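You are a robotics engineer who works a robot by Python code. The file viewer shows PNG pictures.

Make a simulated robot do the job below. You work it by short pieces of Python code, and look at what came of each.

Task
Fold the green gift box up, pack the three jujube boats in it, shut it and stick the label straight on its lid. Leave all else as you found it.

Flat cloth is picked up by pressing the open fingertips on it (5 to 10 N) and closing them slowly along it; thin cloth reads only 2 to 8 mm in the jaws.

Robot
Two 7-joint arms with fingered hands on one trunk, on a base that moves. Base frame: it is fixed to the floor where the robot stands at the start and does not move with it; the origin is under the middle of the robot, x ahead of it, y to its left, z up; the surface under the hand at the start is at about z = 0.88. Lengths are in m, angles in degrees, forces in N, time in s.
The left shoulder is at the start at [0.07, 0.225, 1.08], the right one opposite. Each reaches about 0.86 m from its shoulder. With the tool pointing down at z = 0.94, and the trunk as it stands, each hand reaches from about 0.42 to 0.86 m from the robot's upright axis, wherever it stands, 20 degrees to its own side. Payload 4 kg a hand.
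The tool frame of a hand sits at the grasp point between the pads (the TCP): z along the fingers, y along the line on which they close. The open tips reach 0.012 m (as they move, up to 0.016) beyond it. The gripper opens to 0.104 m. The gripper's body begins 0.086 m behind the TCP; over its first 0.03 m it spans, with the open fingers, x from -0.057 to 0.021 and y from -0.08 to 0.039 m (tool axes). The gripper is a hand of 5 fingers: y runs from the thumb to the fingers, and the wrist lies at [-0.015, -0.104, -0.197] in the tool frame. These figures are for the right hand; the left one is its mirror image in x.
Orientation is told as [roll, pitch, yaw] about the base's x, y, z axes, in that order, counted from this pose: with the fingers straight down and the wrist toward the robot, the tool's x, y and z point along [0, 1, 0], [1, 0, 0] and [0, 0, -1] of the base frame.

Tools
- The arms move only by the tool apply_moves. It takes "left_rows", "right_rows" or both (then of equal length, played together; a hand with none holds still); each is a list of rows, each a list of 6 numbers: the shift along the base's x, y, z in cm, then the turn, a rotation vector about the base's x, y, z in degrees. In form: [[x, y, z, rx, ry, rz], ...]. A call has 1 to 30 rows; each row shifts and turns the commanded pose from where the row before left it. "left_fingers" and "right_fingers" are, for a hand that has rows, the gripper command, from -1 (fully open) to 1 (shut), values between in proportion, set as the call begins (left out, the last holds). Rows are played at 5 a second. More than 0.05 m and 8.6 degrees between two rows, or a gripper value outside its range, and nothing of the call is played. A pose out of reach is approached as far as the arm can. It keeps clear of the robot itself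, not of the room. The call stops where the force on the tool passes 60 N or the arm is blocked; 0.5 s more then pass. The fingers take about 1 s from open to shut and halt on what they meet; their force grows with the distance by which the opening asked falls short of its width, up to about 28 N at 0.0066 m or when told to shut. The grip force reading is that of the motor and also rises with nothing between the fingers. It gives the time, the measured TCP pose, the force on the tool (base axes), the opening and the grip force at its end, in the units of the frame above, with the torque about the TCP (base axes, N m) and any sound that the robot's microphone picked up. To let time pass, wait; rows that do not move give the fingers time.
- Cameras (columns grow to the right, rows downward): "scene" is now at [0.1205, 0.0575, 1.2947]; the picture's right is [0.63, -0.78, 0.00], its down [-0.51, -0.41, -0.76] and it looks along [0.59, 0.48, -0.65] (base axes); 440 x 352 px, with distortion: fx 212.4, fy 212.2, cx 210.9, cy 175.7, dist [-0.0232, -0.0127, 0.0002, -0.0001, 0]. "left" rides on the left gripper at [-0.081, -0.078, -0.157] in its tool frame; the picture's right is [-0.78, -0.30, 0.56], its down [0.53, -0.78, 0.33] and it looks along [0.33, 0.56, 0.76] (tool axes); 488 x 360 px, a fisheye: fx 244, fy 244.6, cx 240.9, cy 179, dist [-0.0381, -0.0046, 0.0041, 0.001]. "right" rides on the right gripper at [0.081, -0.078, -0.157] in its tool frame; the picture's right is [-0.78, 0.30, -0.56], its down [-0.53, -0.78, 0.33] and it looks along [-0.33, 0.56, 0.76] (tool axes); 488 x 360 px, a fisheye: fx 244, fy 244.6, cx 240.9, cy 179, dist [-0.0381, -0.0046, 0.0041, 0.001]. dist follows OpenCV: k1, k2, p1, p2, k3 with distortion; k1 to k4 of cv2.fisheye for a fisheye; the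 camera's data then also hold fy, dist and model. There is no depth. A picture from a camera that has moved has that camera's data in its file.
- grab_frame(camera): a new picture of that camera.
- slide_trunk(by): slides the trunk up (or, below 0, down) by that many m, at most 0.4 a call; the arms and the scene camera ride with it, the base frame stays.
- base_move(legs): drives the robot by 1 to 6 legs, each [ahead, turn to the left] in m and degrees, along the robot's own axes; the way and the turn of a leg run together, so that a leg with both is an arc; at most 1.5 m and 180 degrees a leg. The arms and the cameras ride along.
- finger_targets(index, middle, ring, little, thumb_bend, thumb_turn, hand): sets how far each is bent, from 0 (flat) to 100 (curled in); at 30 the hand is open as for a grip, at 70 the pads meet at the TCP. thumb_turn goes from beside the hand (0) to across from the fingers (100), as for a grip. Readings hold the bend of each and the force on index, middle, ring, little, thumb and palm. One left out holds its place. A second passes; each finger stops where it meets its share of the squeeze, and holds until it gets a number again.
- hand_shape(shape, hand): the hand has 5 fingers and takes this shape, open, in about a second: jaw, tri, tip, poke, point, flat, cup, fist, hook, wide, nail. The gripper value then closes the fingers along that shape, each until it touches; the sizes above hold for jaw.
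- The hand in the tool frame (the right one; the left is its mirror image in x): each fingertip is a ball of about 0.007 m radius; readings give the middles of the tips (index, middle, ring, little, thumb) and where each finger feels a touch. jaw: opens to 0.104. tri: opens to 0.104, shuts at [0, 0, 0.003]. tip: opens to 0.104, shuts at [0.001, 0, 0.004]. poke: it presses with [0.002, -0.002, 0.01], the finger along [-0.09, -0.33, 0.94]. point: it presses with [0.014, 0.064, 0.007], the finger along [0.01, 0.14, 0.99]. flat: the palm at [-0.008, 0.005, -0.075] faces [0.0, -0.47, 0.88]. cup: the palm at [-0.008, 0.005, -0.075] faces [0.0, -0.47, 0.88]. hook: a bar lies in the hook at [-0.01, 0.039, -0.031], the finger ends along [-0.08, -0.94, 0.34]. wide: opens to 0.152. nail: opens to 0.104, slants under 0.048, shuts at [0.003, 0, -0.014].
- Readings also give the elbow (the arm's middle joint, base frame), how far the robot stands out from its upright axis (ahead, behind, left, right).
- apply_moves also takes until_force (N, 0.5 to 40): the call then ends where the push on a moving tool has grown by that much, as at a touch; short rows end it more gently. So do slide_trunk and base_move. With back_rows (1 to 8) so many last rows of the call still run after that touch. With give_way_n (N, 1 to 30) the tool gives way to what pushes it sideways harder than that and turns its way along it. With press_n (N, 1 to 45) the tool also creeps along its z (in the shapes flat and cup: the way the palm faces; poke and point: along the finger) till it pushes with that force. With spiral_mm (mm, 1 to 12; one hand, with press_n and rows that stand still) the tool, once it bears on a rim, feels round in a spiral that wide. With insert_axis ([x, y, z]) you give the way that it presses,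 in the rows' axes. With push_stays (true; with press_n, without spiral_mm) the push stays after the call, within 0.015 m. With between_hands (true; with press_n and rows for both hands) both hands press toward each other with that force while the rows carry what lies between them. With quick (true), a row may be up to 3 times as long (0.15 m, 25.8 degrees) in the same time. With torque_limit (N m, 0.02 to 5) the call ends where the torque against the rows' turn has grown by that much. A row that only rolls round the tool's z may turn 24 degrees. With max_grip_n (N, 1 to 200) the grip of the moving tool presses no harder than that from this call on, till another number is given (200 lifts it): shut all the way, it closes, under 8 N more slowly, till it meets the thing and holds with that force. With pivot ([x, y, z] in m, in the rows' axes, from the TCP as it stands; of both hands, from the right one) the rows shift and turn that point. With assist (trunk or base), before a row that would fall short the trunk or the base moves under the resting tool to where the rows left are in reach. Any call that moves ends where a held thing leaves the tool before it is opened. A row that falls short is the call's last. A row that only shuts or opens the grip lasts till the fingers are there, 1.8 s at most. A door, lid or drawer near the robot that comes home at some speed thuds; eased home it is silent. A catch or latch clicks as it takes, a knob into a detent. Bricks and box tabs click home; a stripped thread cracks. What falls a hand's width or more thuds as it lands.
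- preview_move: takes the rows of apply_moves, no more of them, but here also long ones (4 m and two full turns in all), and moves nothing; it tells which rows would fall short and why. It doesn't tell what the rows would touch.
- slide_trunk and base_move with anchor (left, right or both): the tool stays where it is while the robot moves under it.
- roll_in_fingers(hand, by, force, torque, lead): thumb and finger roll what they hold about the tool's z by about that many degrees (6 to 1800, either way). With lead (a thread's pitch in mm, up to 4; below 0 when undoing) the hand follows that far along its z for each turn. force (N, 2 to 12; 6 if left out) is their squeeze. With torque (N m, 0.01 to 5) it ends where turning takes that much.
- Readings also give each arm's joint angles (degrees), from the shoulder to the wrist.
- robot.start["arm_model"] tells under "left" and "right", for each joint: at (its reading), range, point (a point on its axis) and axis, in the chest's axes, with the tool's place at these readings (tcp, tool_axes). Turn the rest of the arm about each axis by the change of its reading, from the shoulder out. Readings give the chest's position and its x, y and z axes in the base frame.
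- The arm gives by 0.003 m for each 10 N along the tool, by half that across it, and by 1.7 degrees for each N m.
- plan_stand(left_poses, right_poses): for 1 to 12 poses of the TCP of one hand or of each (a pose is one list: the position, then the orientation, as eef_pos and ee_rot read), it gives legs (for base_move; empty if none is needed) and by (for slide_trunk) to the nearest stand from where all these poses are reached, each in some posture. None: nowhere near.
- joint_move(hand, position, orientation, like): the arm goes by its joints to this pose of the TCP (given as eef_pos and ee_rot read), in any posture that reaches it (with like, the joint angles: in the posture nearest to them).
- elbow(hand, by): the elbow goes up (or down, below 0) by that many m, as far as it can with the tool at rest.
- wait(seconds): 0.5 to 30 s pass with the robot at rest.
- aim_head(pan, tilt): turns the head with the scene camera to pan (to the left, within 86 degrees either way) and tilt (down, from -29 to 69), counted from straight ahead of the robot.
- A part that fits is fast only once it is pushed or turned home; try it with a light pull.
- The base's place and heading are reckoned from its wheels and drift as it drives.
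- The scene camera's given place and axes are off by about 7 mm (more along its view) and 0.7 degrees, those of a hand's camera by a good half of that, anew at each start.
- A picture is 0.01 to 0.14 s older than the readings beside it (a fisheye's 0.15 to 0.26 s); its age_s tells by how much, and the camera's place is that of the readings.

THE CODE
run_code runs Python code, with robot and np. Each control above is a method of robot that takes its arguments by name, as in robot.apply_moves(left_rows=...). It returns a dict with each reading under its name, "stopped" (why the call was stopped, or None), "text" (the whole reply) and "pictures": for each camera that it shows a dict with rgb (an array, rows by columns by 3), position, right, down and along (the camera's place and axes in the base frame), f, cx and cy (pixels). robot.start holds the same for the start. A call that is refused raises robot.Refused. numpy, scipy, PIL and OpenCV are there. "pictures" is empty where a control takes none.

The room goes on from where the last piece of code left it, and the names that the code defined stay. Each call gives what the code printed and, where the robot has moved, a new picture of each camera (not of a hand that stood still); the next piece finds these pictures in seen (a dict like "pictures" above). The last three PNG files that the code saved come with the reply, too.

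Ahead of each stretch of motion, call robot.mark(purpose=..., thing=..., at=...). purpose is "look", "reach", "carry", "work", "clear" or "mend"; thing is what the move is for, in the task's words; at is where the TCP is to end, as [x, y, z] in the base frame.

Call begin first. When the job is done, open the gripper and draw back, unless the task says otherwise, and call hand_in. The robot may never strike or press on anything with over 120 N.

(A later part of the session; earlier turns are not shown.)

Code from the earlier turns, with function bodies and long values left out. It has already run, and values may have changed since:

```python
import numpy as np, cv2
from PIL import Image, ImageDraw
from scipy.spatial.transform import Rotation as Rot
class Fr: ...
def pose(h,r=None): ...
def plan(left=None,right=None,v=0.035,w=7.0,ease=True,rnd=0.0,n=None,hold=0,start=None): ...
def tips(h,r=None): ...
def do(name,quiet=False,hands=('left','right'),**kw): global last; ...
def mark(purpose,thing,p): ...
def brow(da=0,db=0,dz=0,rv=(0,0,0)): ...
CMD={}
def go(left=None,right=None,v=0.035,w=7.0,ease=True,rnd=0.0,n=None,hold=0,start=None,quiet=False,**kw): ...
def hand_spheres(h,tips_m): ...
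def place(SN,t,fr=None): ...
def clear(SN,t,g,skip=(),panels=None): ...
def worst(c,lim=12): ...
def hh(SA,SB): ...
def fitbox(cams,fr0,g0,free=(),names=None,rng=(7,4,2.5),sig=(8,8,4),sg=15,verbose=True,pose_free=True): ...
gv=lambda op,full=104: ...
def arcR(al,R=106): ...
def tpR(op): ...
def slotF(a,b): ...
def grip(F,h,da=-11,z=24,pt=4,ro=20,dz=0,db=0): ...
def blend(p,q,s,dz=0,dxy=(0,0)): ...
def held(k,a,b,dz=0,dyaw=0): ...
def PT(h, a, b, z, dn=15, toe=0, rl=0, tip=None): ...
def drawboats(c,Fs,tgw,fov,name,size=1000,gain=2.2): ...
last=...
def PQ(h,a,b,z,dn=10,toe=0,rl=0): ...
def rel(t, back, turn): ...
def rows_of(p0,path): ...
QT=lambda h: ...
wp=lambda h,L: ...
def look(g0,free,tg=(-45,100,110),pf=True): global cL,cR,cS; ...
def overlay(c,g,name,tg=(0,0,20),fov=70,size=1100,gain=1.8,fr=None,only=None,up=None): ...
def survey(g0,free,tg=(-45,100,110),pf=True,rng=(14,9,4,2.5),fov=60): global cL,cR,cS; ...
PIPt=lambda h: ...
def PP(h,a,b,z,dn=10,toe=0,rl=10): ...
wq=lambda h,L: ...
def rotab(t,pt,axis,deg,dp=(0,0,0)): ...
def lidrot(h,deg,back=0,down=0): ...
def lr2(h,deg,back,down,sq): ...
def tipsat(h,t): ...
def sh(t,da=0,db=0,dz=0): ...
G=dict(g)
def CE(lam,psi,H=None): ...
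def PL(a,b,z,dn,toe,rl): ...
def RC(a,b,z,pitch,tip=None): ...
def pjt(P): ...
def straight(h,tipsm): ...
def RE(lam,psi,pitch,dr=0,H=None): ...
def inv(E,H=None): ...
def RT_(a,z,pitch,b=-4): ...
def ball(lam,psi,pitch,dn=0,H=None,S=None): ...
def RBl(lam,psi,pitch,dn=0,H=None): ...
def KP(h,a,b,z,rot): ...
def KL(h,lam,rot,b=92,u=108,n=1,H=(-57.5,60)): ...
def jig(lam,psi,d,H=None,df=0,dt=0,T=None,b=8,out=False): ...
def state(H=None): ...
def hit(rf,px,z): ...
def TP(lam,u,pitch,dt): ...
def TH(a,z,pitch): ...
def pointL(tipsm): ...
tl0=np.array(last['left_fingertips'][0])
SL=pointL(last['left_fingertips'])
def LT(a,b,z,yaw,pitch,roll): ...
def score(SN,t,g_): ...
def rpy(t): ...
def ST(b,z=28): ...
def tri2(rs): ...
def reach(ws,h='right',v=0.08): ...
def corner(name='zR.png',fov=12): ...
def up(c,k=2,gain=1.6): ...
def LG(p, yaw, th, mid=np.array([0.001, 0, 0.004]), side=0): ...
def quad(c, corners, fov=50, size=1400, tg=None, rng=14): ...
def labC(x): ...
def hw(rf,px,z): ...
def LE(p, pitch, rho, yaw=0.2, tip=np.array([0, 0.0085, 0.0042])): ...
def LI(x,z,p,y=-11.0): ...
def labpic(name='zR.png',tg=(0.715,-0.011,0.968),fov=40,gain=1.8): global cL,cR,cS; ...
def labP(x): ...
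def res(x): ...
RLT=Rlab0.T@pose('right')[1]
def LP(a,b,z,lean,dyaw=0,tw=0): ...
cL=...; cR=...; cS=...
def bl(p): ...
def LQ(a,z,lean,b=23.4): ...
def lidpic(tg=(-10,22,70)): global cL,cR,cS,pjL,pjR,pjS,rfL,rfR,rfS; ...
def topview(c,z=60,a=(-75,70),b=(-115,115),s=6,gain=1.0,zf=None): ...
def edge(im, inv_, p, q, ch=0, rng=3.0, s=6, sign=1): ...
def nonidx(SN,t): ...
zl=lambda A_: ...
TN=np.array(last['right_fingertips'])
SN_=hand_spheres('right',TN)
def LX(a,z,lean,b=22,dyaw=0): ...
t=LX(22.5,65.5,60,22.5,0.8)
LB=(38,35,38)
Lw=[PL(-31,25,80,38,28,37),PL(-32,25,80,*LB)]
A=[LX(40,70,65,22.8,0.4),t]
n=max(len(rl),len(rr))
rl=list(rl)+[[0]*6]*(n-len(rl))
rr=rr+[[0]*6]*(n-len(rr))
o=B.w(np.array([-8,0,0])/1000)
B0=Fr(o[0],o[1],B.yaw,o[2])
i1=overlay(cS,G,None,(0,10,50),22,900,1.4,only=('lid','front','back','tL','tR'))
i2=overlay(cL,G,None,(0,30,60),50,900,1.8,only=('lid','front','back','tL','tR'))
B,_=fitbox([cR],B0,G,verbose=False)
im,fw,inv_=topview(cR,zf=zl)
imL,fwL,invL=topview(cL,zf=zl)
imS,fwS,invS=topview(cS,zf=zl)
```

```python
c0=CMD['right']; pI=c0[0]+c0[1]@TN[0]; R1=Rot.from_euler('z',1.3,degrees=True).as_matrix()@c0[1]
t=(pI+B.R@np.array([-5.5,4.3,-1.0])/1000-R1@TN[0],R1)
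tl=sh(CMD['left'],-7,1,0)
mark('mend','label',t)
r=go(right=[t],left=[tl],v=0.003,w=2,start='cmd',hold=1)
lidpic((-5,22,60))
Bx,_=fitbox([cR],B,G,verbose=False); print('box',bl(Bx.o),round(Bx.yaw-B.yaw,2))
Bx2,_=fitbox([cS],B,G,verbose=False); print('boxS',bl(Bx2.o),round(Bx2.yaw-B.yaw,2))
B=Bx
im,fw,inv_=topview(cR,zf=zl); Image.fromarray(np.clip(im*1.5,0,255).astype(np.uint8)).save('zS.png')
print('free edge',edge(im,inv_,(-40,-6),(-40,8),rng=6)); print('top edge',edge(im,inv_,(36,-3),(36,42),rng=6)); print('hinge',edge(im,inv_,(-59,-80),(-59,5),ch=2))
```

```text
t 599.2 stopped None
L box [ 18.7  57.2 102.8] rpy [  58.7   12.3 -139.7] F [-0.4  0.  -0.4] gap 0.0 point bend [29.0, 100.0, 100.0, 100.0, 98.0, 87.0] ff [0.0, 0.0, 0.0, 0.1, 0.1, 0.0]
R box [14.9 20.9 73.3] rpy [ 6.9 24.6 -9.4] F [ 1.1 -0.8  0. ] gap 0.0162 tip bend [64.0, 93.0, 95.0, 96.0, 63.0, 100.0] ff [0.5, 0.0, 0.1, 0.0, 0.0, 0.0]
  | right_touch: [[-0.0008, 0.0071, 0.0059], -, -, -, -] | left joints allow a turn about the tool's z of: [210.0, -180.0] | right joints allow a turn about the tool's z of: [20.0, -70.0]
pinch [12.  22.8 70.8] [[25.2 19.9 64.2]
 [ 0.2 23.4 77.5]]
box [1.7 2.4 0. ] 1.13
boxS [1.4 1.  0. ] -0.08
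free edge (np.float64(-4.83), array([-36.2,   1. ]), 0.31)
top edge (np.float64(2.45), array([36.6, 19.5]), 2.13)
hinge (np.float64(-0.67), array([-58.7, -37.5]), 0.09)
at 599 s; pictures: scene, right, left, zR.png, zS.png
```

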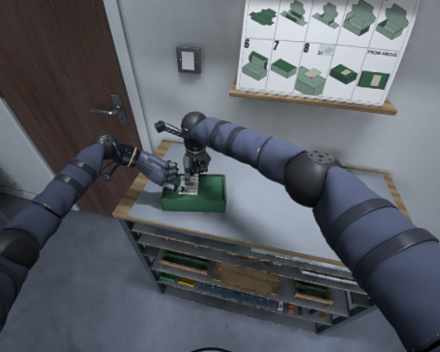

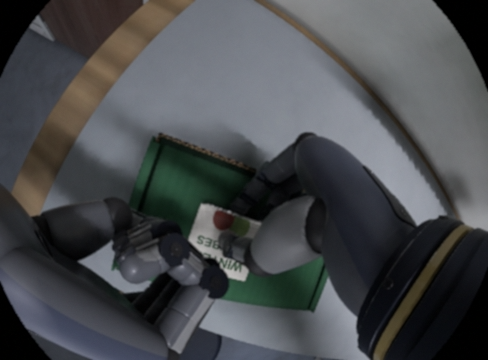

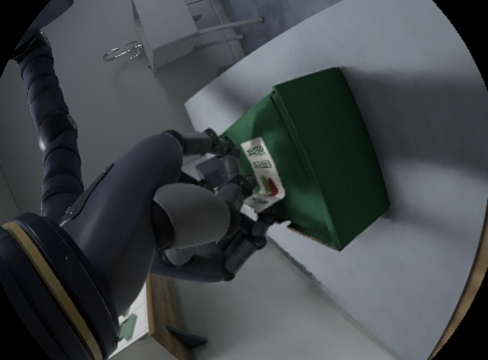

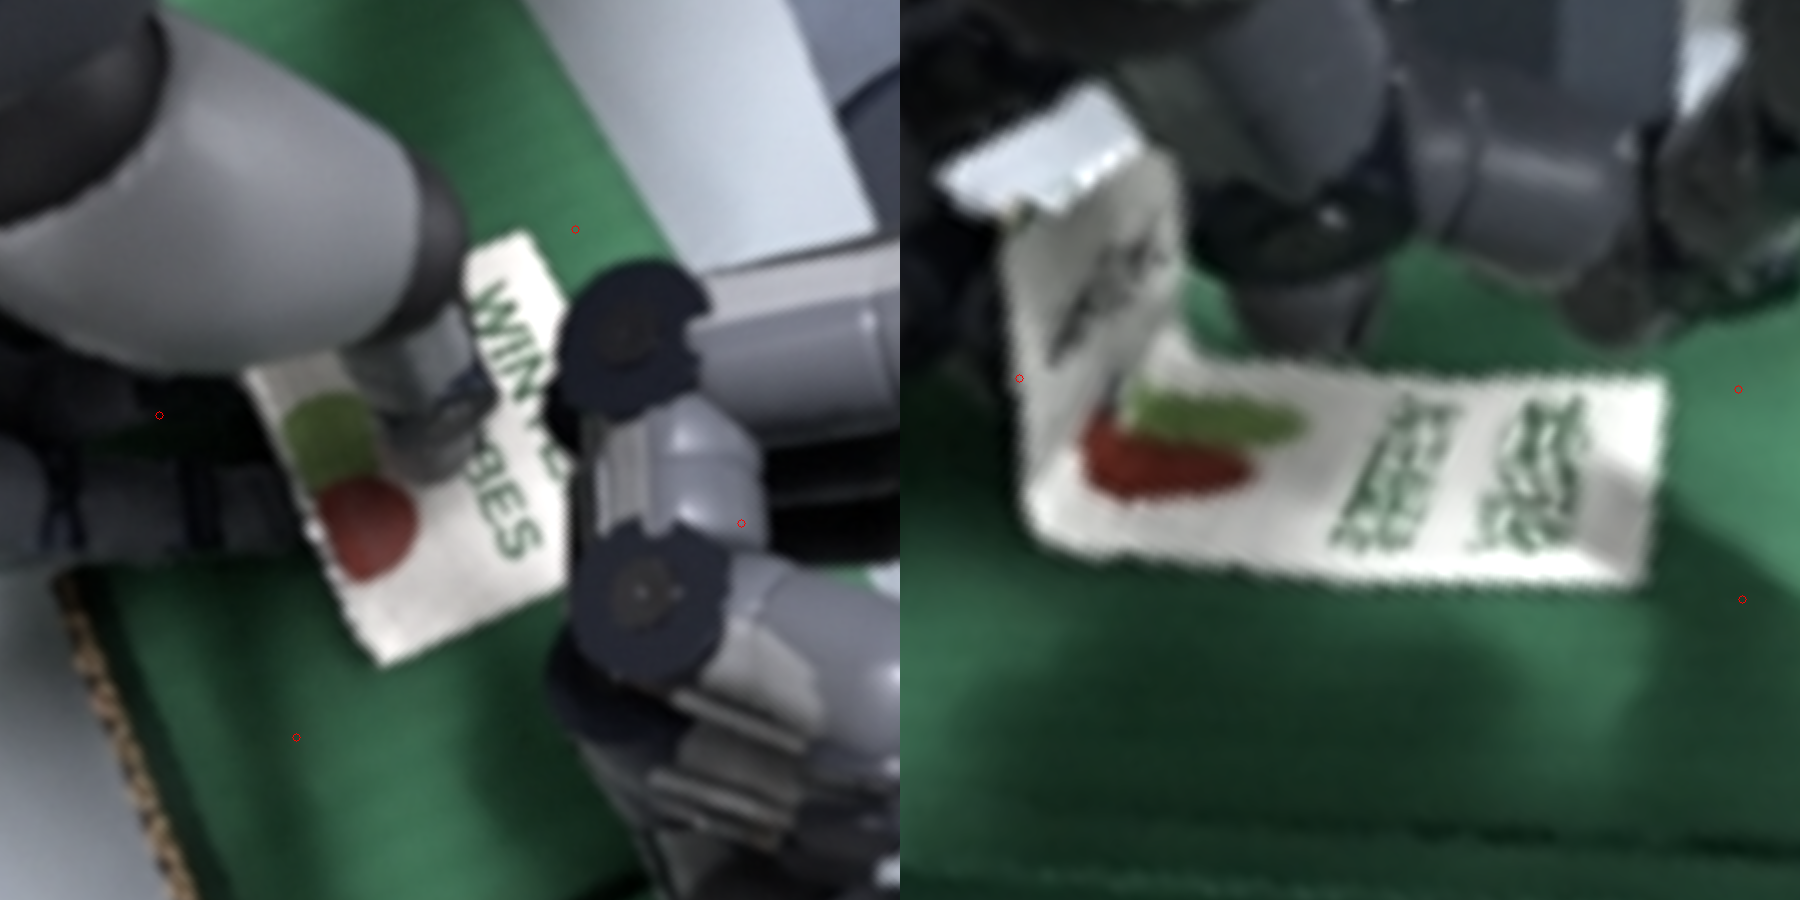

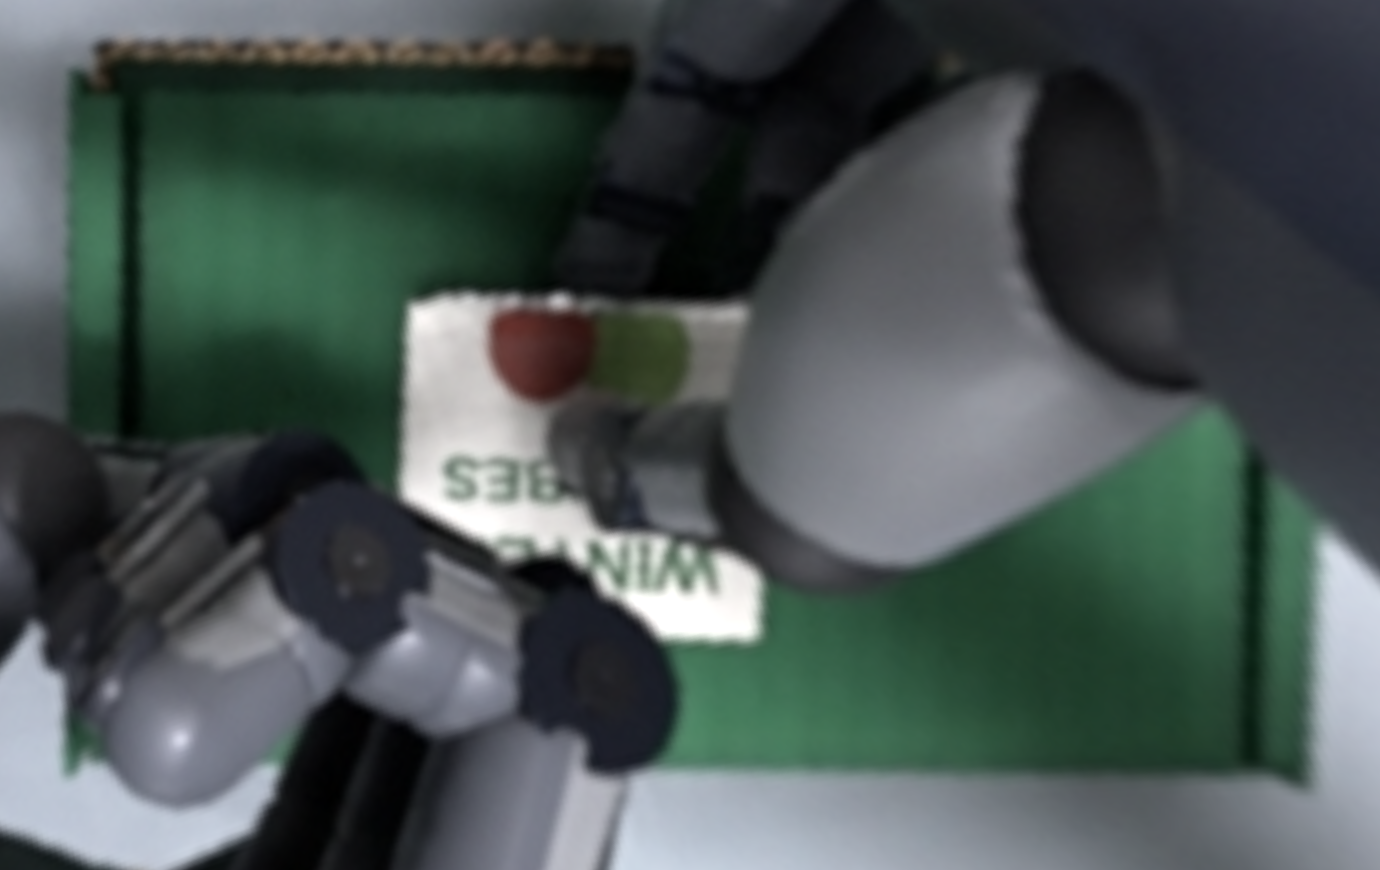

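```python
tr=sh(CMD['right'],5,-2,1.5); tl=PL(-21,18.5,72,*LB)
print(hh(place(SN_,tr),place(SL,tl)),hh(place(SN_,tr),place(SL,PL(-21,18.5,64,*LB))),tips('left')[0].round(1),bl(CMD['left'][0]+CMD['left'][1]@tl0))
if hh(place(SN_,tr),place(SL,tl))[0]>2:
    mark('work','label',PL(-21,18.5,65,*LB))
    r=go(right=[tr],left=[tl],v=0.005,w=2,start='cmd',quiet=True); print(tips('left')[0].round(1))
    r=do('apply_moves',left_rows=[brow(dz=-2)]*2+[[0]*6]*4,press_n=10,push_stays=True,insert_axis=[0,0,-1])
    print(tips('left')[0].round(1),tips('right')[0].round(1))
    lidpic((0,22,60))
```

```text
(8.3, 'thumb1', 'ring1') (8.6, 'thumb2', 'ring1') [-32.5  23.1  77.8] [-31.6  23.4  80. ]
[-22.4  19.   69.9]
t 603.2 stopped None
L box [25.4 52.6 85.8] rpy [  59.1   11.3 -138.7] F [-0.1  1.   9. ] gap 0.0959 point bend [30.0, 100.0, 100.0, 100.0, 98.0, 87.0] ff [9.2, 0.1, 0.1, 0.0, 0.0, 0.1]
R box [16.4 15.6 77.4] rpy [  6.8  24.5 -10.4] F [1.6 0.4 0.4] gap 0.0165 tip bend [64.0, 93.0, 95.0, 96.0, 63.0, 100.0] ff [0.0, 0.0, 0.0, 0.0, 0.0, 0.1]
  | left_mean force: [-1.05, 2.07, 8.33] | left_still pressing with: 10 | left_touch: [[-0.0136, 0.0669, 0.005], -, -, -, -] | right_mean force: [0.25, 0.21, 0.04] | left joints allow a turn about the tool's z of: [220.0, -180.0]
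[-22.2  16.5  65.5] [26.7 14.4 68.3]
pinch [13.6 17.6 74.9] [[26.7 14.4 68.3]
 [ 1.7 18.4 81.6]]
at 603 s; pictures: scene, right, left, zR.png, zS.png
```

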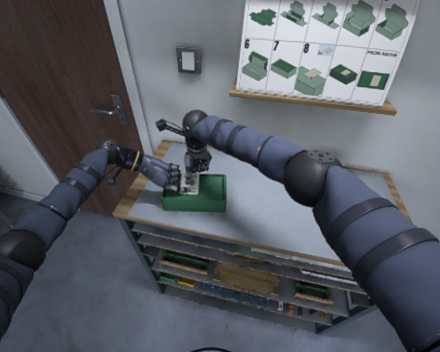

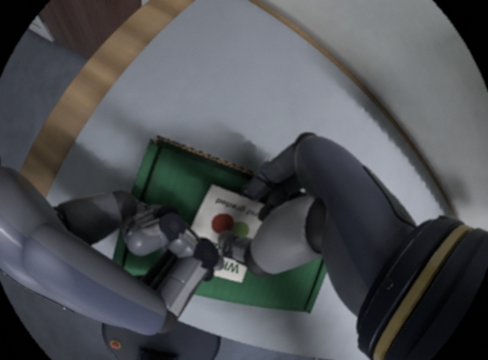

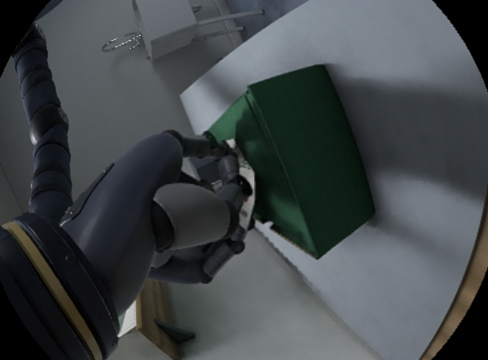

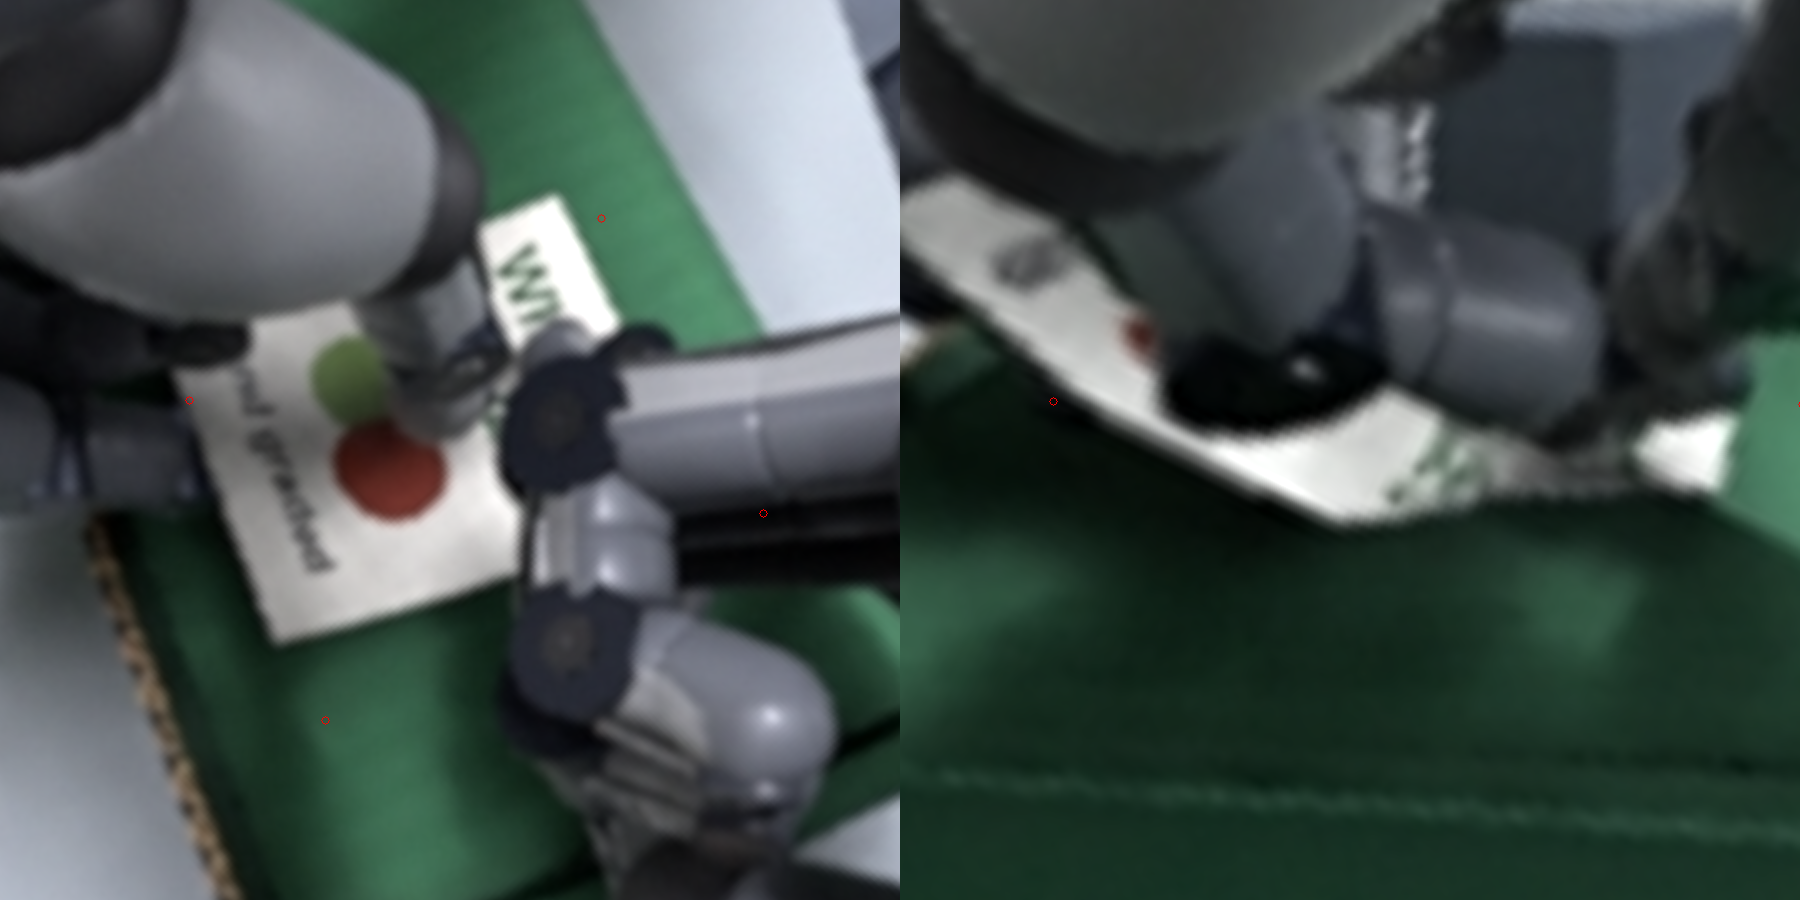

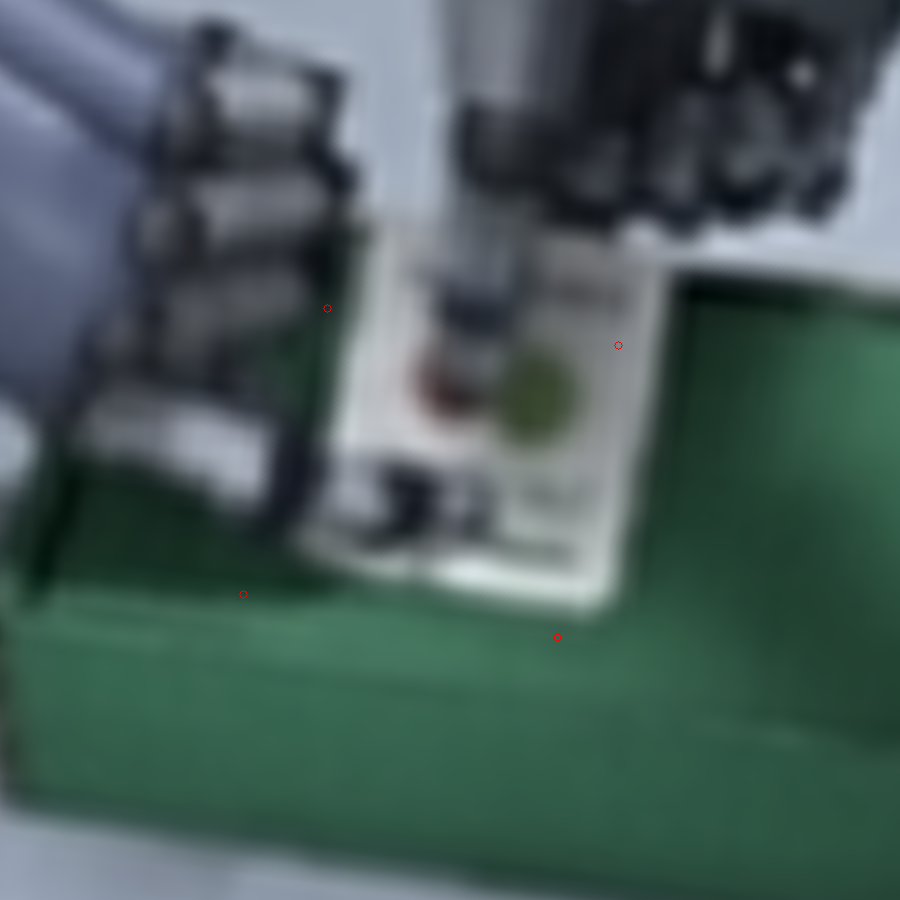

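```python
A=[LX(40,68,64,17.5),LX(52,70,69,17.5),LX(61,74,73,17.5)]
for t in A: print([bl(t[0]+t[1]@TN[i]) for i in (0,4)],worst(clear(SN_,t,G),10),hh(place(SN_,t),place(SL,pose('left'))))
print(reach(A))
mark('clear','label',A[-1])
r=go(right=A,v=0.005,w=3,rnd=0.002,start='cmd',hold=1,until_force=7)
if r['stopped']: CMD['right']=pose('right')
lidpic((0,22,60))
Bx,_=fitbox([cR],B,G,verbose=False); print('box',bl(Bx.o),round(Bx.yaw-B.yaw,2)); B=Bx
im,fw,inv_=topview(cR,zf=zl); Image.fromarray(np.clip(im*1.5,0,255).astype(np.uint8)).save('zS.png')
```

```text
[array([40. , 17.5, 68. ]), array([14.5, 20.4, 79.1])] {'lid': (3.7, 'index3'), 'flap': (7.8, 'index3')} (17.4, 'thumb2', 'ring1')
[array([52. , 17.5, 70. ]), array([25.6, 20.4, 78.8])] {'flap': (4.8, 'index3'), 'lid': (5.7, 'index3'), 'front': (5.9, 'index3')} (23.2, 'thumb2', 'ring1')
[array([61. , 17.5, 74. ]), array([34.1, 20.4, 80.9])] {'front': (8.3, 'index3')} (27.6, 'thumb2', 'ring1')
every row is in reach
t 606.0 stopped None
L box [28.2 52.1 89.5] rpy [  59.5   11.1 -138.1] F [ 2.2 -1.4  9.9] gap 0.0001 point bend [28.0, 100.0, 100.0, 100.0, 98.0, 87.0] ff [10.6, 0.0, 0.0, 0.1, 0.0, 0.0]
R box [46.4 14.1 82.8] rpy [ 9.1 12.1 -9.2] F [ 0.1 -0.7  0.2] gap 0.0165 tip bend [64.0, 93.0, 95.0, 96.0, 63.0, 100.0] ff [0.1, 0.0, 0.0, 0.0, 0.1, 0.0]
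  | left_still pressing with: 10 | left_touch: [[-0.0185, 0.0682, 0.0048], -, -, -, -] | right joints allow a turn about the tool's z of: [20.0, -70.0]
pinch [44.1 16.1 79.8] [[58.4 13.  76.2]
 [31.1 16.8 83.7]]
box [ 0.1 -1.3  0. ] -0.23
at 606 s; pictures: scene, right, left, zR.png, zS.png
```

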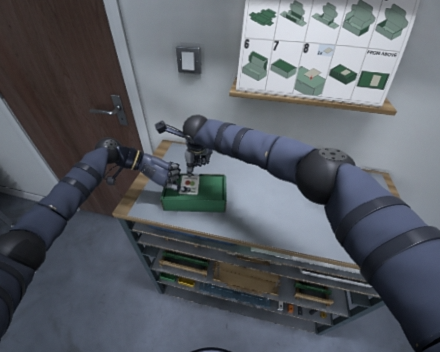

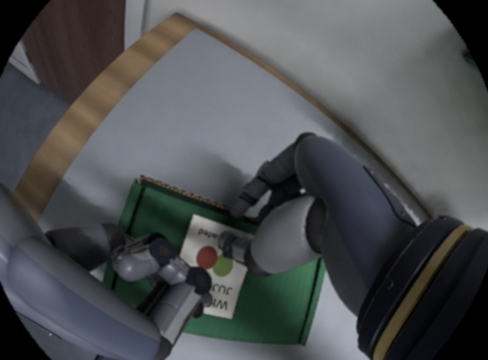

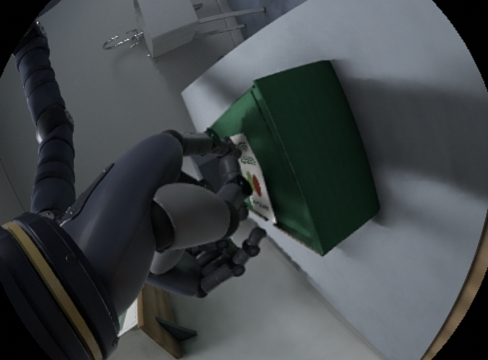

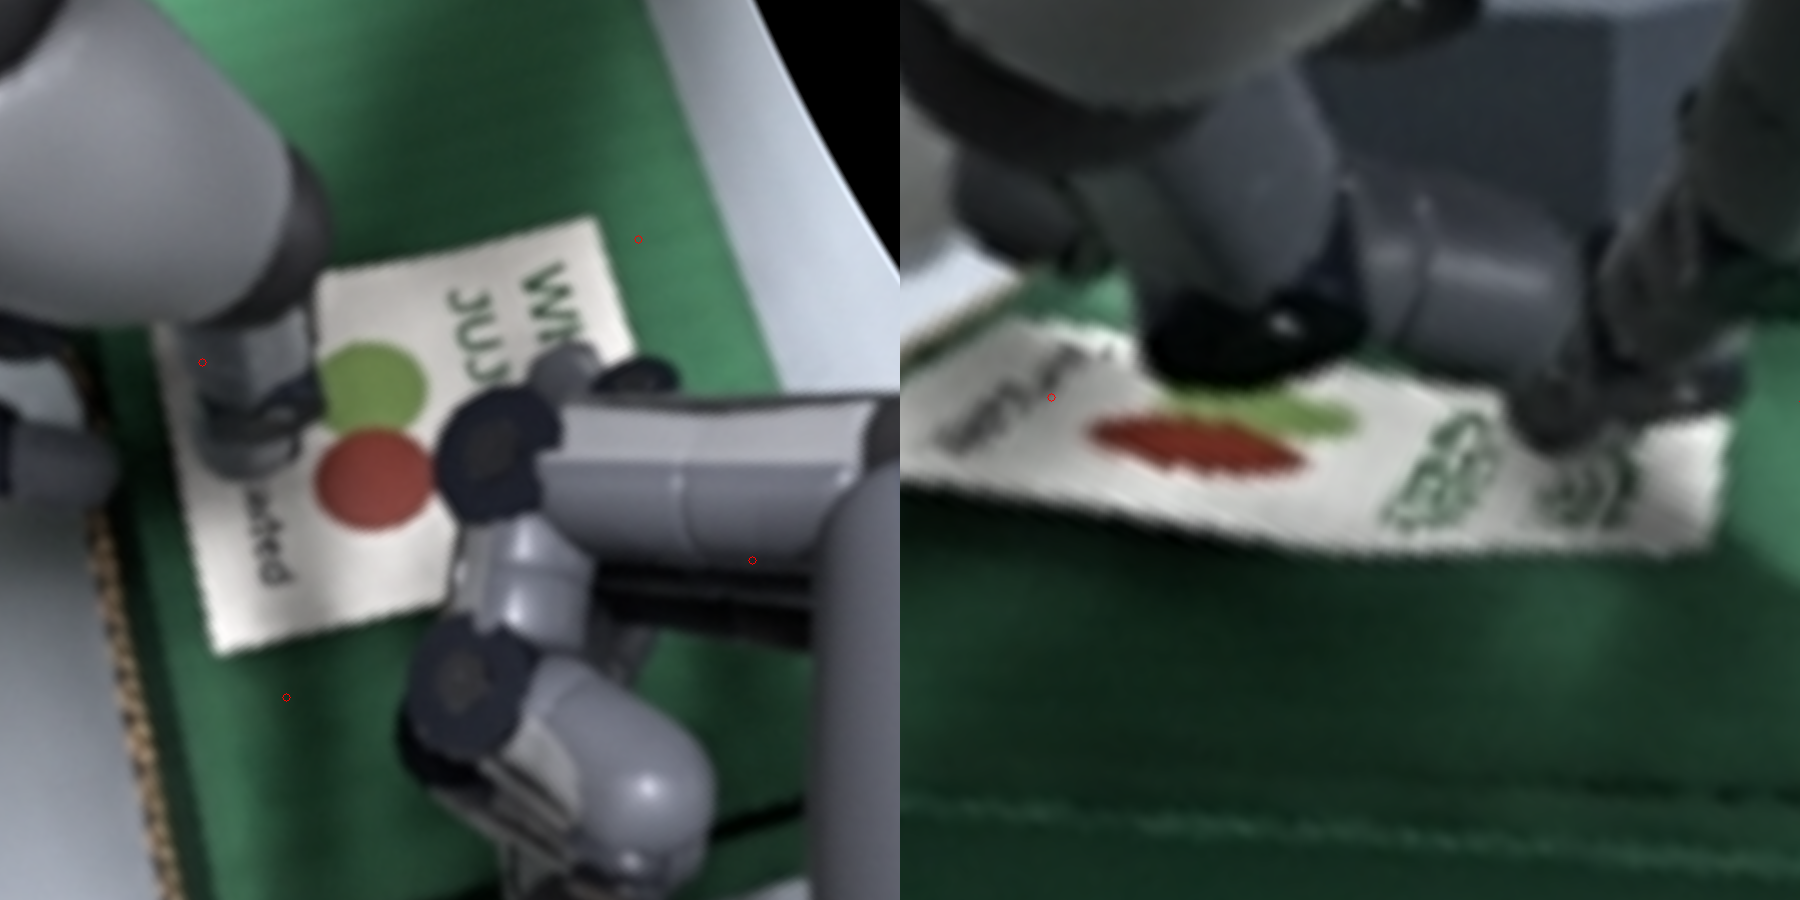

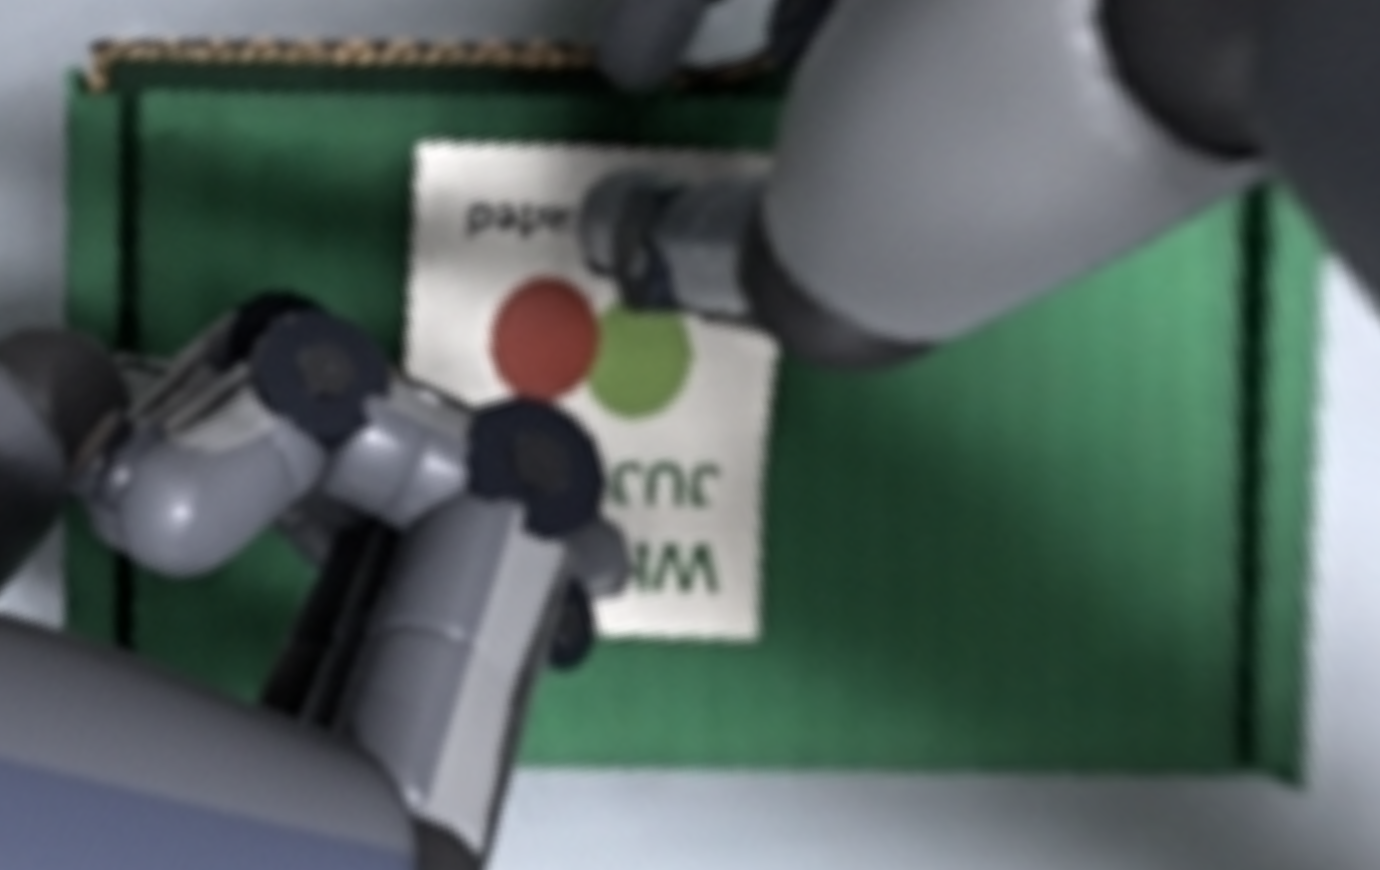

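```python
T4=tpR(4); S4=hand_spheres('right',T4)
def LW(a,b,z,lean=60):
    R=Rot.from_euler('ZYZ',[B.yaw,-lean,0],degrees=True).as_matrix()@RLT
    return (B.w(np.array([a,b,z])/1000)-R@T4[0],R)
SLn=place(hand_spheres('left',last['left_fingertips']),pose('left'))
for ln in (60,64):
  for p in ((15,-7),(15,17),(15,41),(18,41),(37,41),(37,-7)):
    t=LW(*p,63,ln); print(ln,p,hh(place(S4,t),SLn),bl(t[0]+t[1]@T4[4]),worst(clear(S4,t,G),12),reach([t],v=0.3)[:30])
```

```text
60 (15, -7) (17.1, 'thumb3', 'index3') [-1.2 -4.2 71.6] {'lid': (-1.3, 'index3')} every row is in reach
60 (15, 17) (6.6, 'thumb3', 'index3') [-1.2 19.8 71.6] {'lid': (-1.3, 'index3')} every row is in reach
60 (15, 41) (-3.4, 'thumb1', 'ring1') [-1.2 43.8 71.6] {'lid': (-1.3, 'index3')} every row is in reach
60 (18, 41) (-0.7, 'thumb1', 'ring2') [ 1.8 43.8 71.6] {'lid': (-1.3, 'index3')} every row is in reach
60 (37, 41) (15.9, 'thumb1', 'ring2') [20.8 43.8 71.6] {'lid': (-1.3, 'index3'), 'flap': (6.4, 'index3'), 'front': (10.8, 'index2')} every row is in reach
60 (37, -7) (34.2, 'thumb3', 'index3') [20.8 -4.2 71.6] {'lid': (-1.3, 'index3'), 'flap': (6.4, 'index3'), 'front': (11.2, 'index2')} every row is in reach
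64 (15, -7) (16.5, 'thumb3', 'index3') [-1.7 -4.2 70.5] {'lid': (-1.3, 'index3')} every row is in reach
64 (15, 17) (5.8, 'thumb3', 'index3') [-1.7 19.8 70.5] {'lid': (-1.3, 'index3')} every row is in reach
64 (15, 41) (-7.6, 'thumb1', 'ring1') [-1.7 43.8 70.5] {'lid': (-1.3, 'index3')} every row is in reach
64 (18, 41) (-4.9, 'thumb1', 'ring1') [ 1.3 43.8 70.5] {'lid': (-1.3, 'index3')} every row is in reach
64 (37, 41) (12.0, 'thumb1', 'ring2') [20.3 43.8 70.5] {'lid': (-1.3, 'index3'), 'flap': (6.9, 'index3'), 'front': (11.9, 'index2')} every row is in reach
64 (37, -7) (33.5, 'thumb3', 'index3') [20.3 -4.2 70.5] {'lid': (-1.3, 'index3'), 'flap': (6.9, 'index3')} every row is in reach
at 606 s; pictures: scene
```

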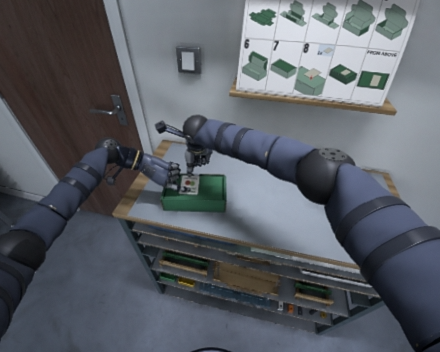

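```python
offR=B.l(pose('right')[0])*1000-B.l(CMD['right'][0])*1000; print(offR.round(1))
db=2.5
A=[LW(36,18+db,78,64),LW(18,17+db,72,60),LW(17,17+db,66,60)]
mark('reach','label',A[-1])
r=go(right=A,v=0.010,w=4,rnd=0.004,start='cmd',right_fingers=gv(0.004,0.104),quiet=True); print(tips('right')[[0,4]].round(1),last['right_finger forces'],last.get('left_still pressing with'))
def wipe(pts,step=7.0):
    rows=[]
    for p,q in zip(pts[:-1],pts[1:]):
        d=np.array(q,float)-np.array(p,float); n=int(np.ceil(np.linalg.norm(d)/step)); w=B.R@np.array([d[0],d[1],0])/n/10; rows+=[[w[0],w[1],0,0,0,0]]*n
    return rows
rows=[brow(dz=-1.5)]*2+[[0]*6]*2+wipe([(17,17),(35,20),(37,40),(37,-6),(15,-6)])+[[0]*6]
print(len(rows))
mark('work','label',LW(15,-6,64))
r=do('apply_moves',right_rows=rows,press_n=5,insert_axis=[0,0,-1]); CMD['right']=pose('right')
print(tips('right')[[0,4]].round(1),tips('left')[0].round(1))
lidpic((0,18,60))
Bx,_=fitbox([cR],B,G,verbose=False); print('box',bl(Bx.o),round(Bx.yaw-B.yaw,2)); B=Bx
im,fw,inv_=topview(cR,zf=zl); Image.fromarray(np.clip(im*1.5,0,255).astype(np.uint8)).save('zS.png')
```

```text
[-2.9 -3.5  2.6]
[[16.9 17.5 69.2]
 [ 1.3 18.1 77. ]] [1.3, 0.0, 0.1, 0.1, 0.1, 0.0] 10
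22
t 612.8 stopped None
L box [27.9 53.2 89.7] rpy [  59.4   11.2 -137.9] F [ 1.1 -0.3  9.3] gap 0.096 point bend [29.0, 100.0, 100.0, 100.0, 98.0, 87.0] ff [9.6, 0.1, 0.1, 0.0, 0.0, 0.0]
R box [ 9.9 -7.8 71.7] rpy [  6.7  24.2 -10.3] F [3.1 0.1 5.8] gap 0.0039 tip bend [66.0, 93.0, 95.0, 96.0, 68.0, 100.0] ff [6.2, 0.0, 0.0, 0.1, 0.0, 0.1]
  | left_still pressing with: 10 | left_touch: [[-0.0184, 0.0677, 0.0055], -, -, -, -] | right_touch: [[0.0043, 0.0125, 0.0118], -, -, -, -] | right joints allow a turn about the tool's z of: [30.0, -70.0]
[[17.  -7.3 63.9]
 [ 0.  -6.2 73. ]] [-21.3  18.9  65.4]
pinch [ 7.1 -5.9 69.2] [[17.  -7.3 63.9]
 [ 0.  -6.2 73. ]]
box [-0.4  1.5  0. ] -0.55
at 613 s; pictures: scene, right, left, zR.png, zS.png
```

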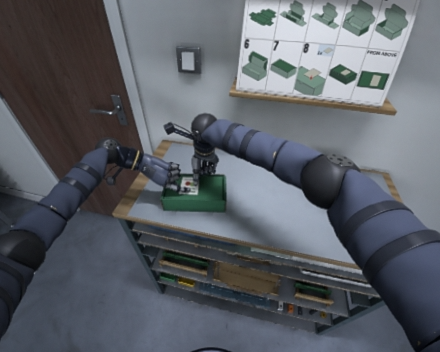

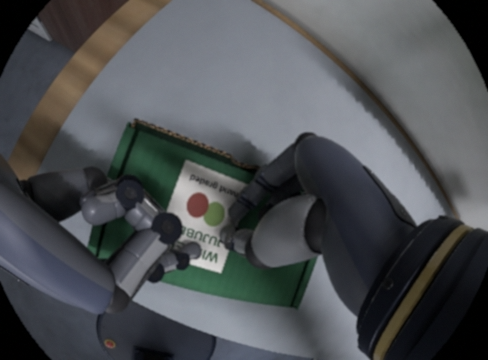

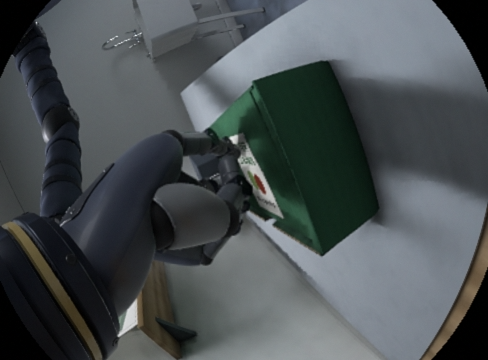

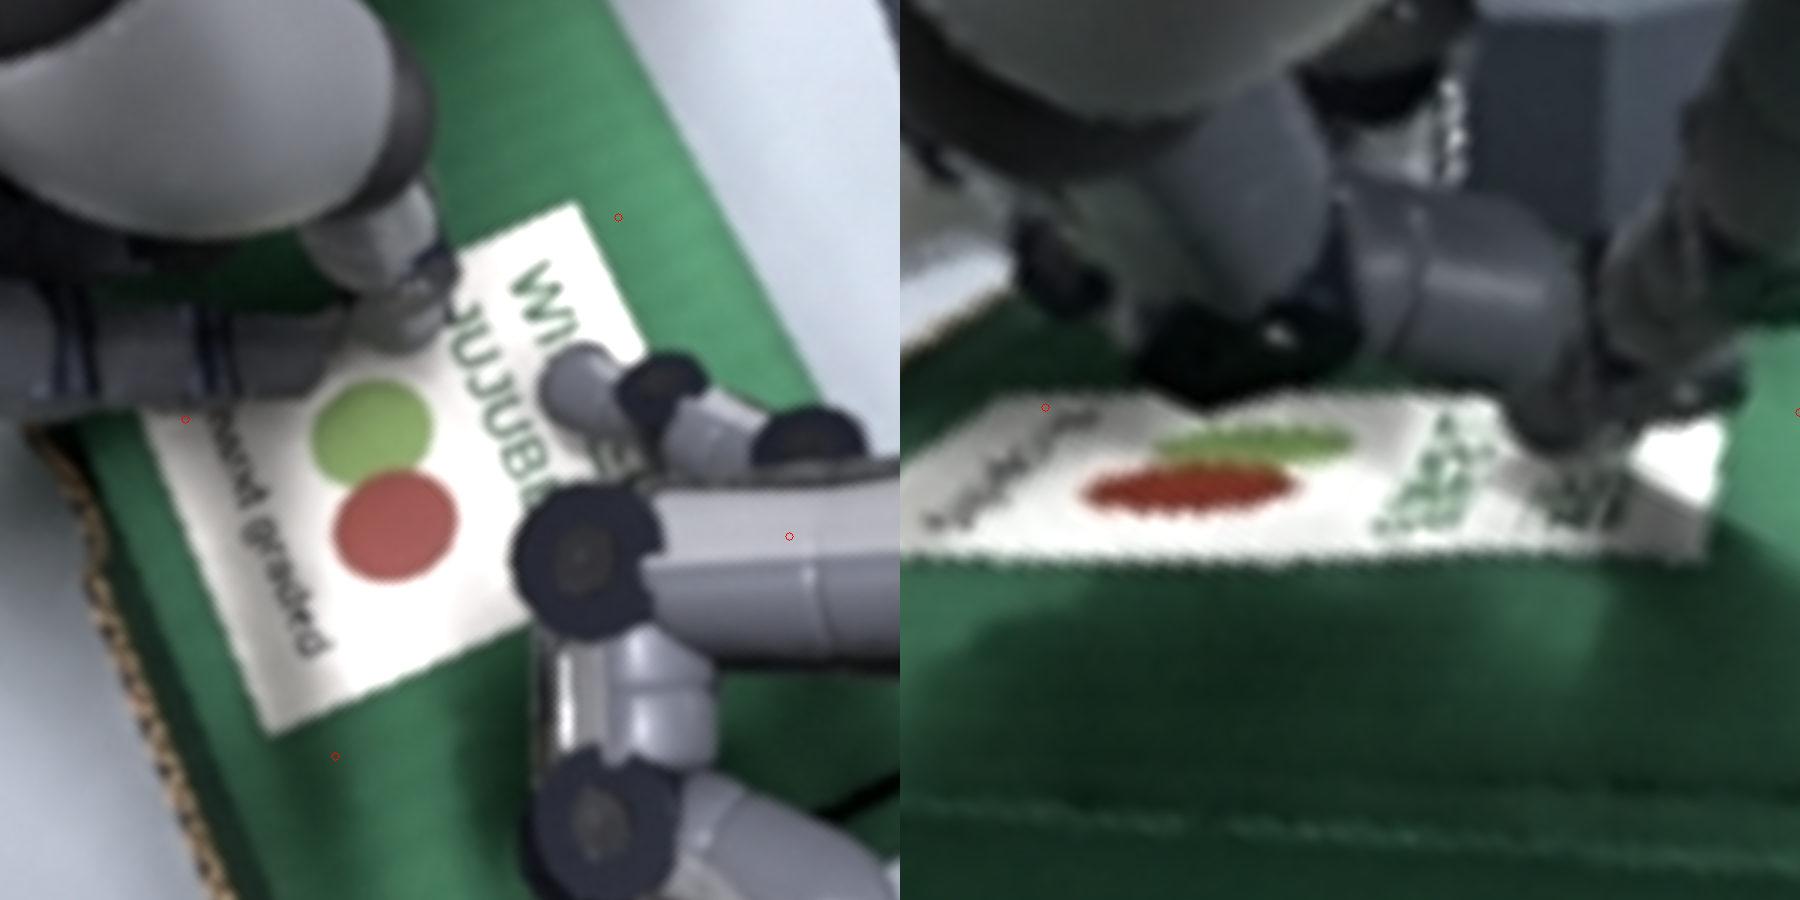

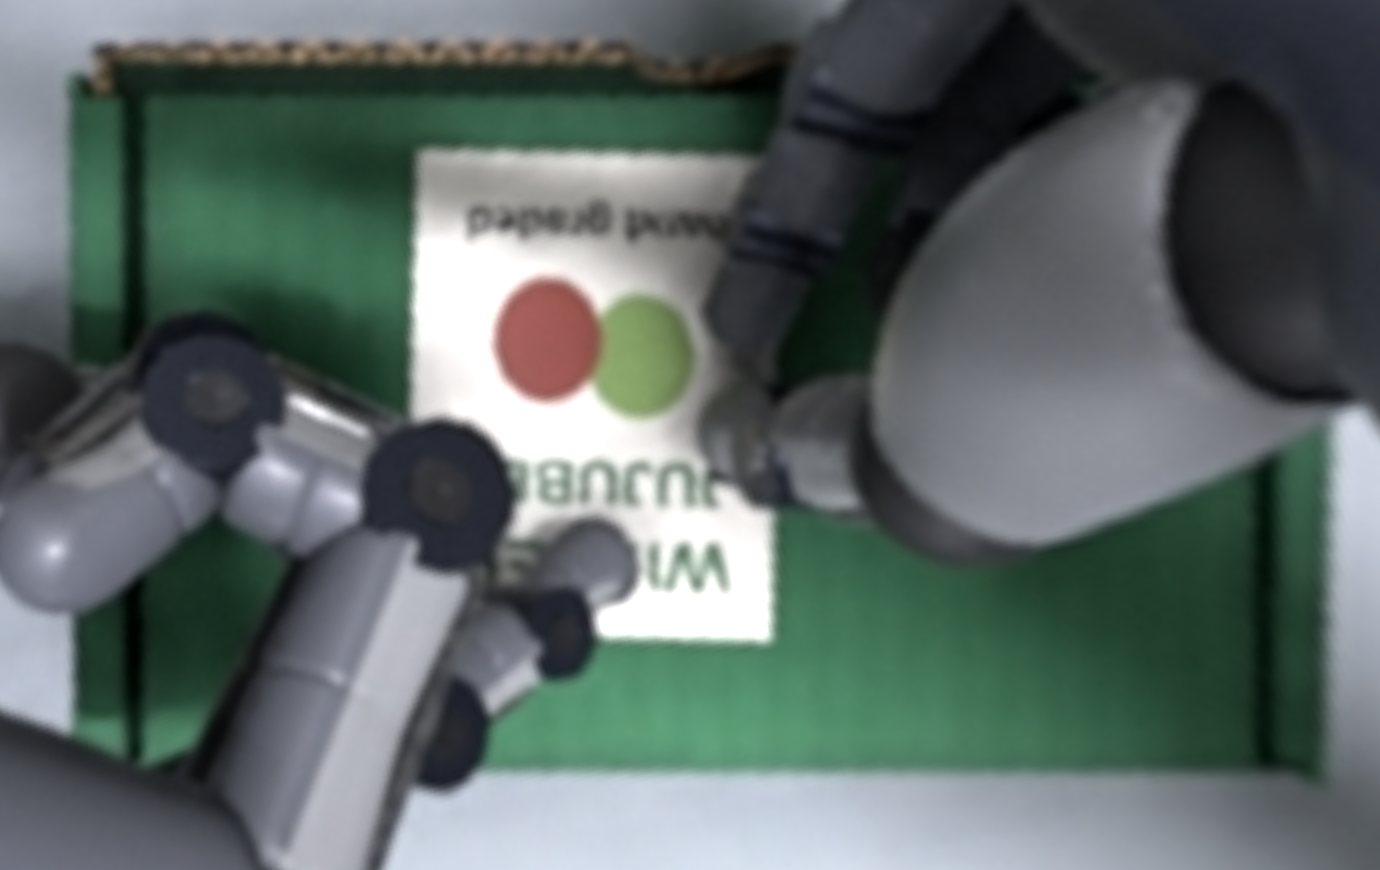

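```python
SRn=place(hand_spheres('right',last['right_fingertips']),pose('right')); SLm=hand_spheres('left',last['left_fingertips']); p0=tips('left')[0]; print(p0.round(1))
pts=[(p0[0],p0[1]),(-29,-4),(-29,40),(12,40)]; mins=[]
for p,q in zip(pts[:-1],pts[1:]):
    for s in (0.33,0.66,1):
        x=np.array(p)*(1-s)+np.array(q)*s; t=sh(pose('left'),x[0]-p0[0],x[1]-p0[1],0); d=hh(place(SLm,t),SRn); mins.append(d[0]); print(x.round(0),d,{k:v for k,v in worst(clear(SLm,t,G),10).items() if v[1]!='index3'})
rows=wipe(pts)+[[0]*6]; print(robot.preview_move(left_rows=rows)['text'][:40])
if min(mins)>3:
    mark('work','label',pose('right'))
    r=do('apply_moves',right_rows=[[0]*6]*3,press_n=10,push_stays=True,insert_axis=[0,0,-1],quiet=True)
    mark('work','label',PL(12,40,65,*LB))
    r=do('apply_moves',left_rows=[[0]*6]*2+rows,press_n=5,insert_axis=[0,0,-1]); CMD['left']=pose('left'); CMD['right']=pose('right')
    print(tips('left')[0].round(1),tips('right')[0].round(1))
```

```text
[-21.1  17.3  65.4]
[-24.  10.] (16.5, 'index3', 'thumb3') {}
[-26.   3.] (15.4, 'index3', 'thumb3') {}
[-29.  -4.] (16.2, 'index3', 'thumb3') {}
[-29.  11.] (21.0, 'index3', 'thumb3') {}
[-29.  25.] (30.2, 'index3', 'thumb3') {}
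[-29  40] (42.0, 'index3', 'thumb3') {}
[-15.  40.] (36.3, 'index3', 'thumb3') {}
[-2. 40.] (33.8, 'index3', 'thumb3') {}
[12 40] (34.8, 'index3', 'index3') {}
every row is in reach
left fingertips at
t 618.4 stopped None
L box [51.4 77.  90.7] rpy [  58.1   10.9 -139.3] F [-5.6 -1.2  3. ] gap 0.0 point bend [25.0, 100.0, 100.0, 100.0, 98.0, 87.0] ff [6.9, 0.0, 0.0, 0.1, 0.0, 0.0]
R box [ 9.  -7.8 74.9] rpy [ 7.  23.8 -9.6] F [ 2.8  0.1 10.2] gap 0.0036 tip bend [64.0, 93.0, 95.0, 96.0, 68.0, 100.0] ff [10.6, 0.1, 0.0, 0.0, 0.0, 0.0]
  | left_touch: [[-0.0193, 0.0729, 0.0018], -, -, -, -] | right_still pressing with: 10 | right_touch: [[0.0035, 0.0136, 0.0134], -, -, -, -] | left joints allow a turn about the tool's z of: [30.0, -180.0]
[-3.6 42.4 67. ] [18.1 -7.5 65.7]
at 618 s; pictures: scene, left
```

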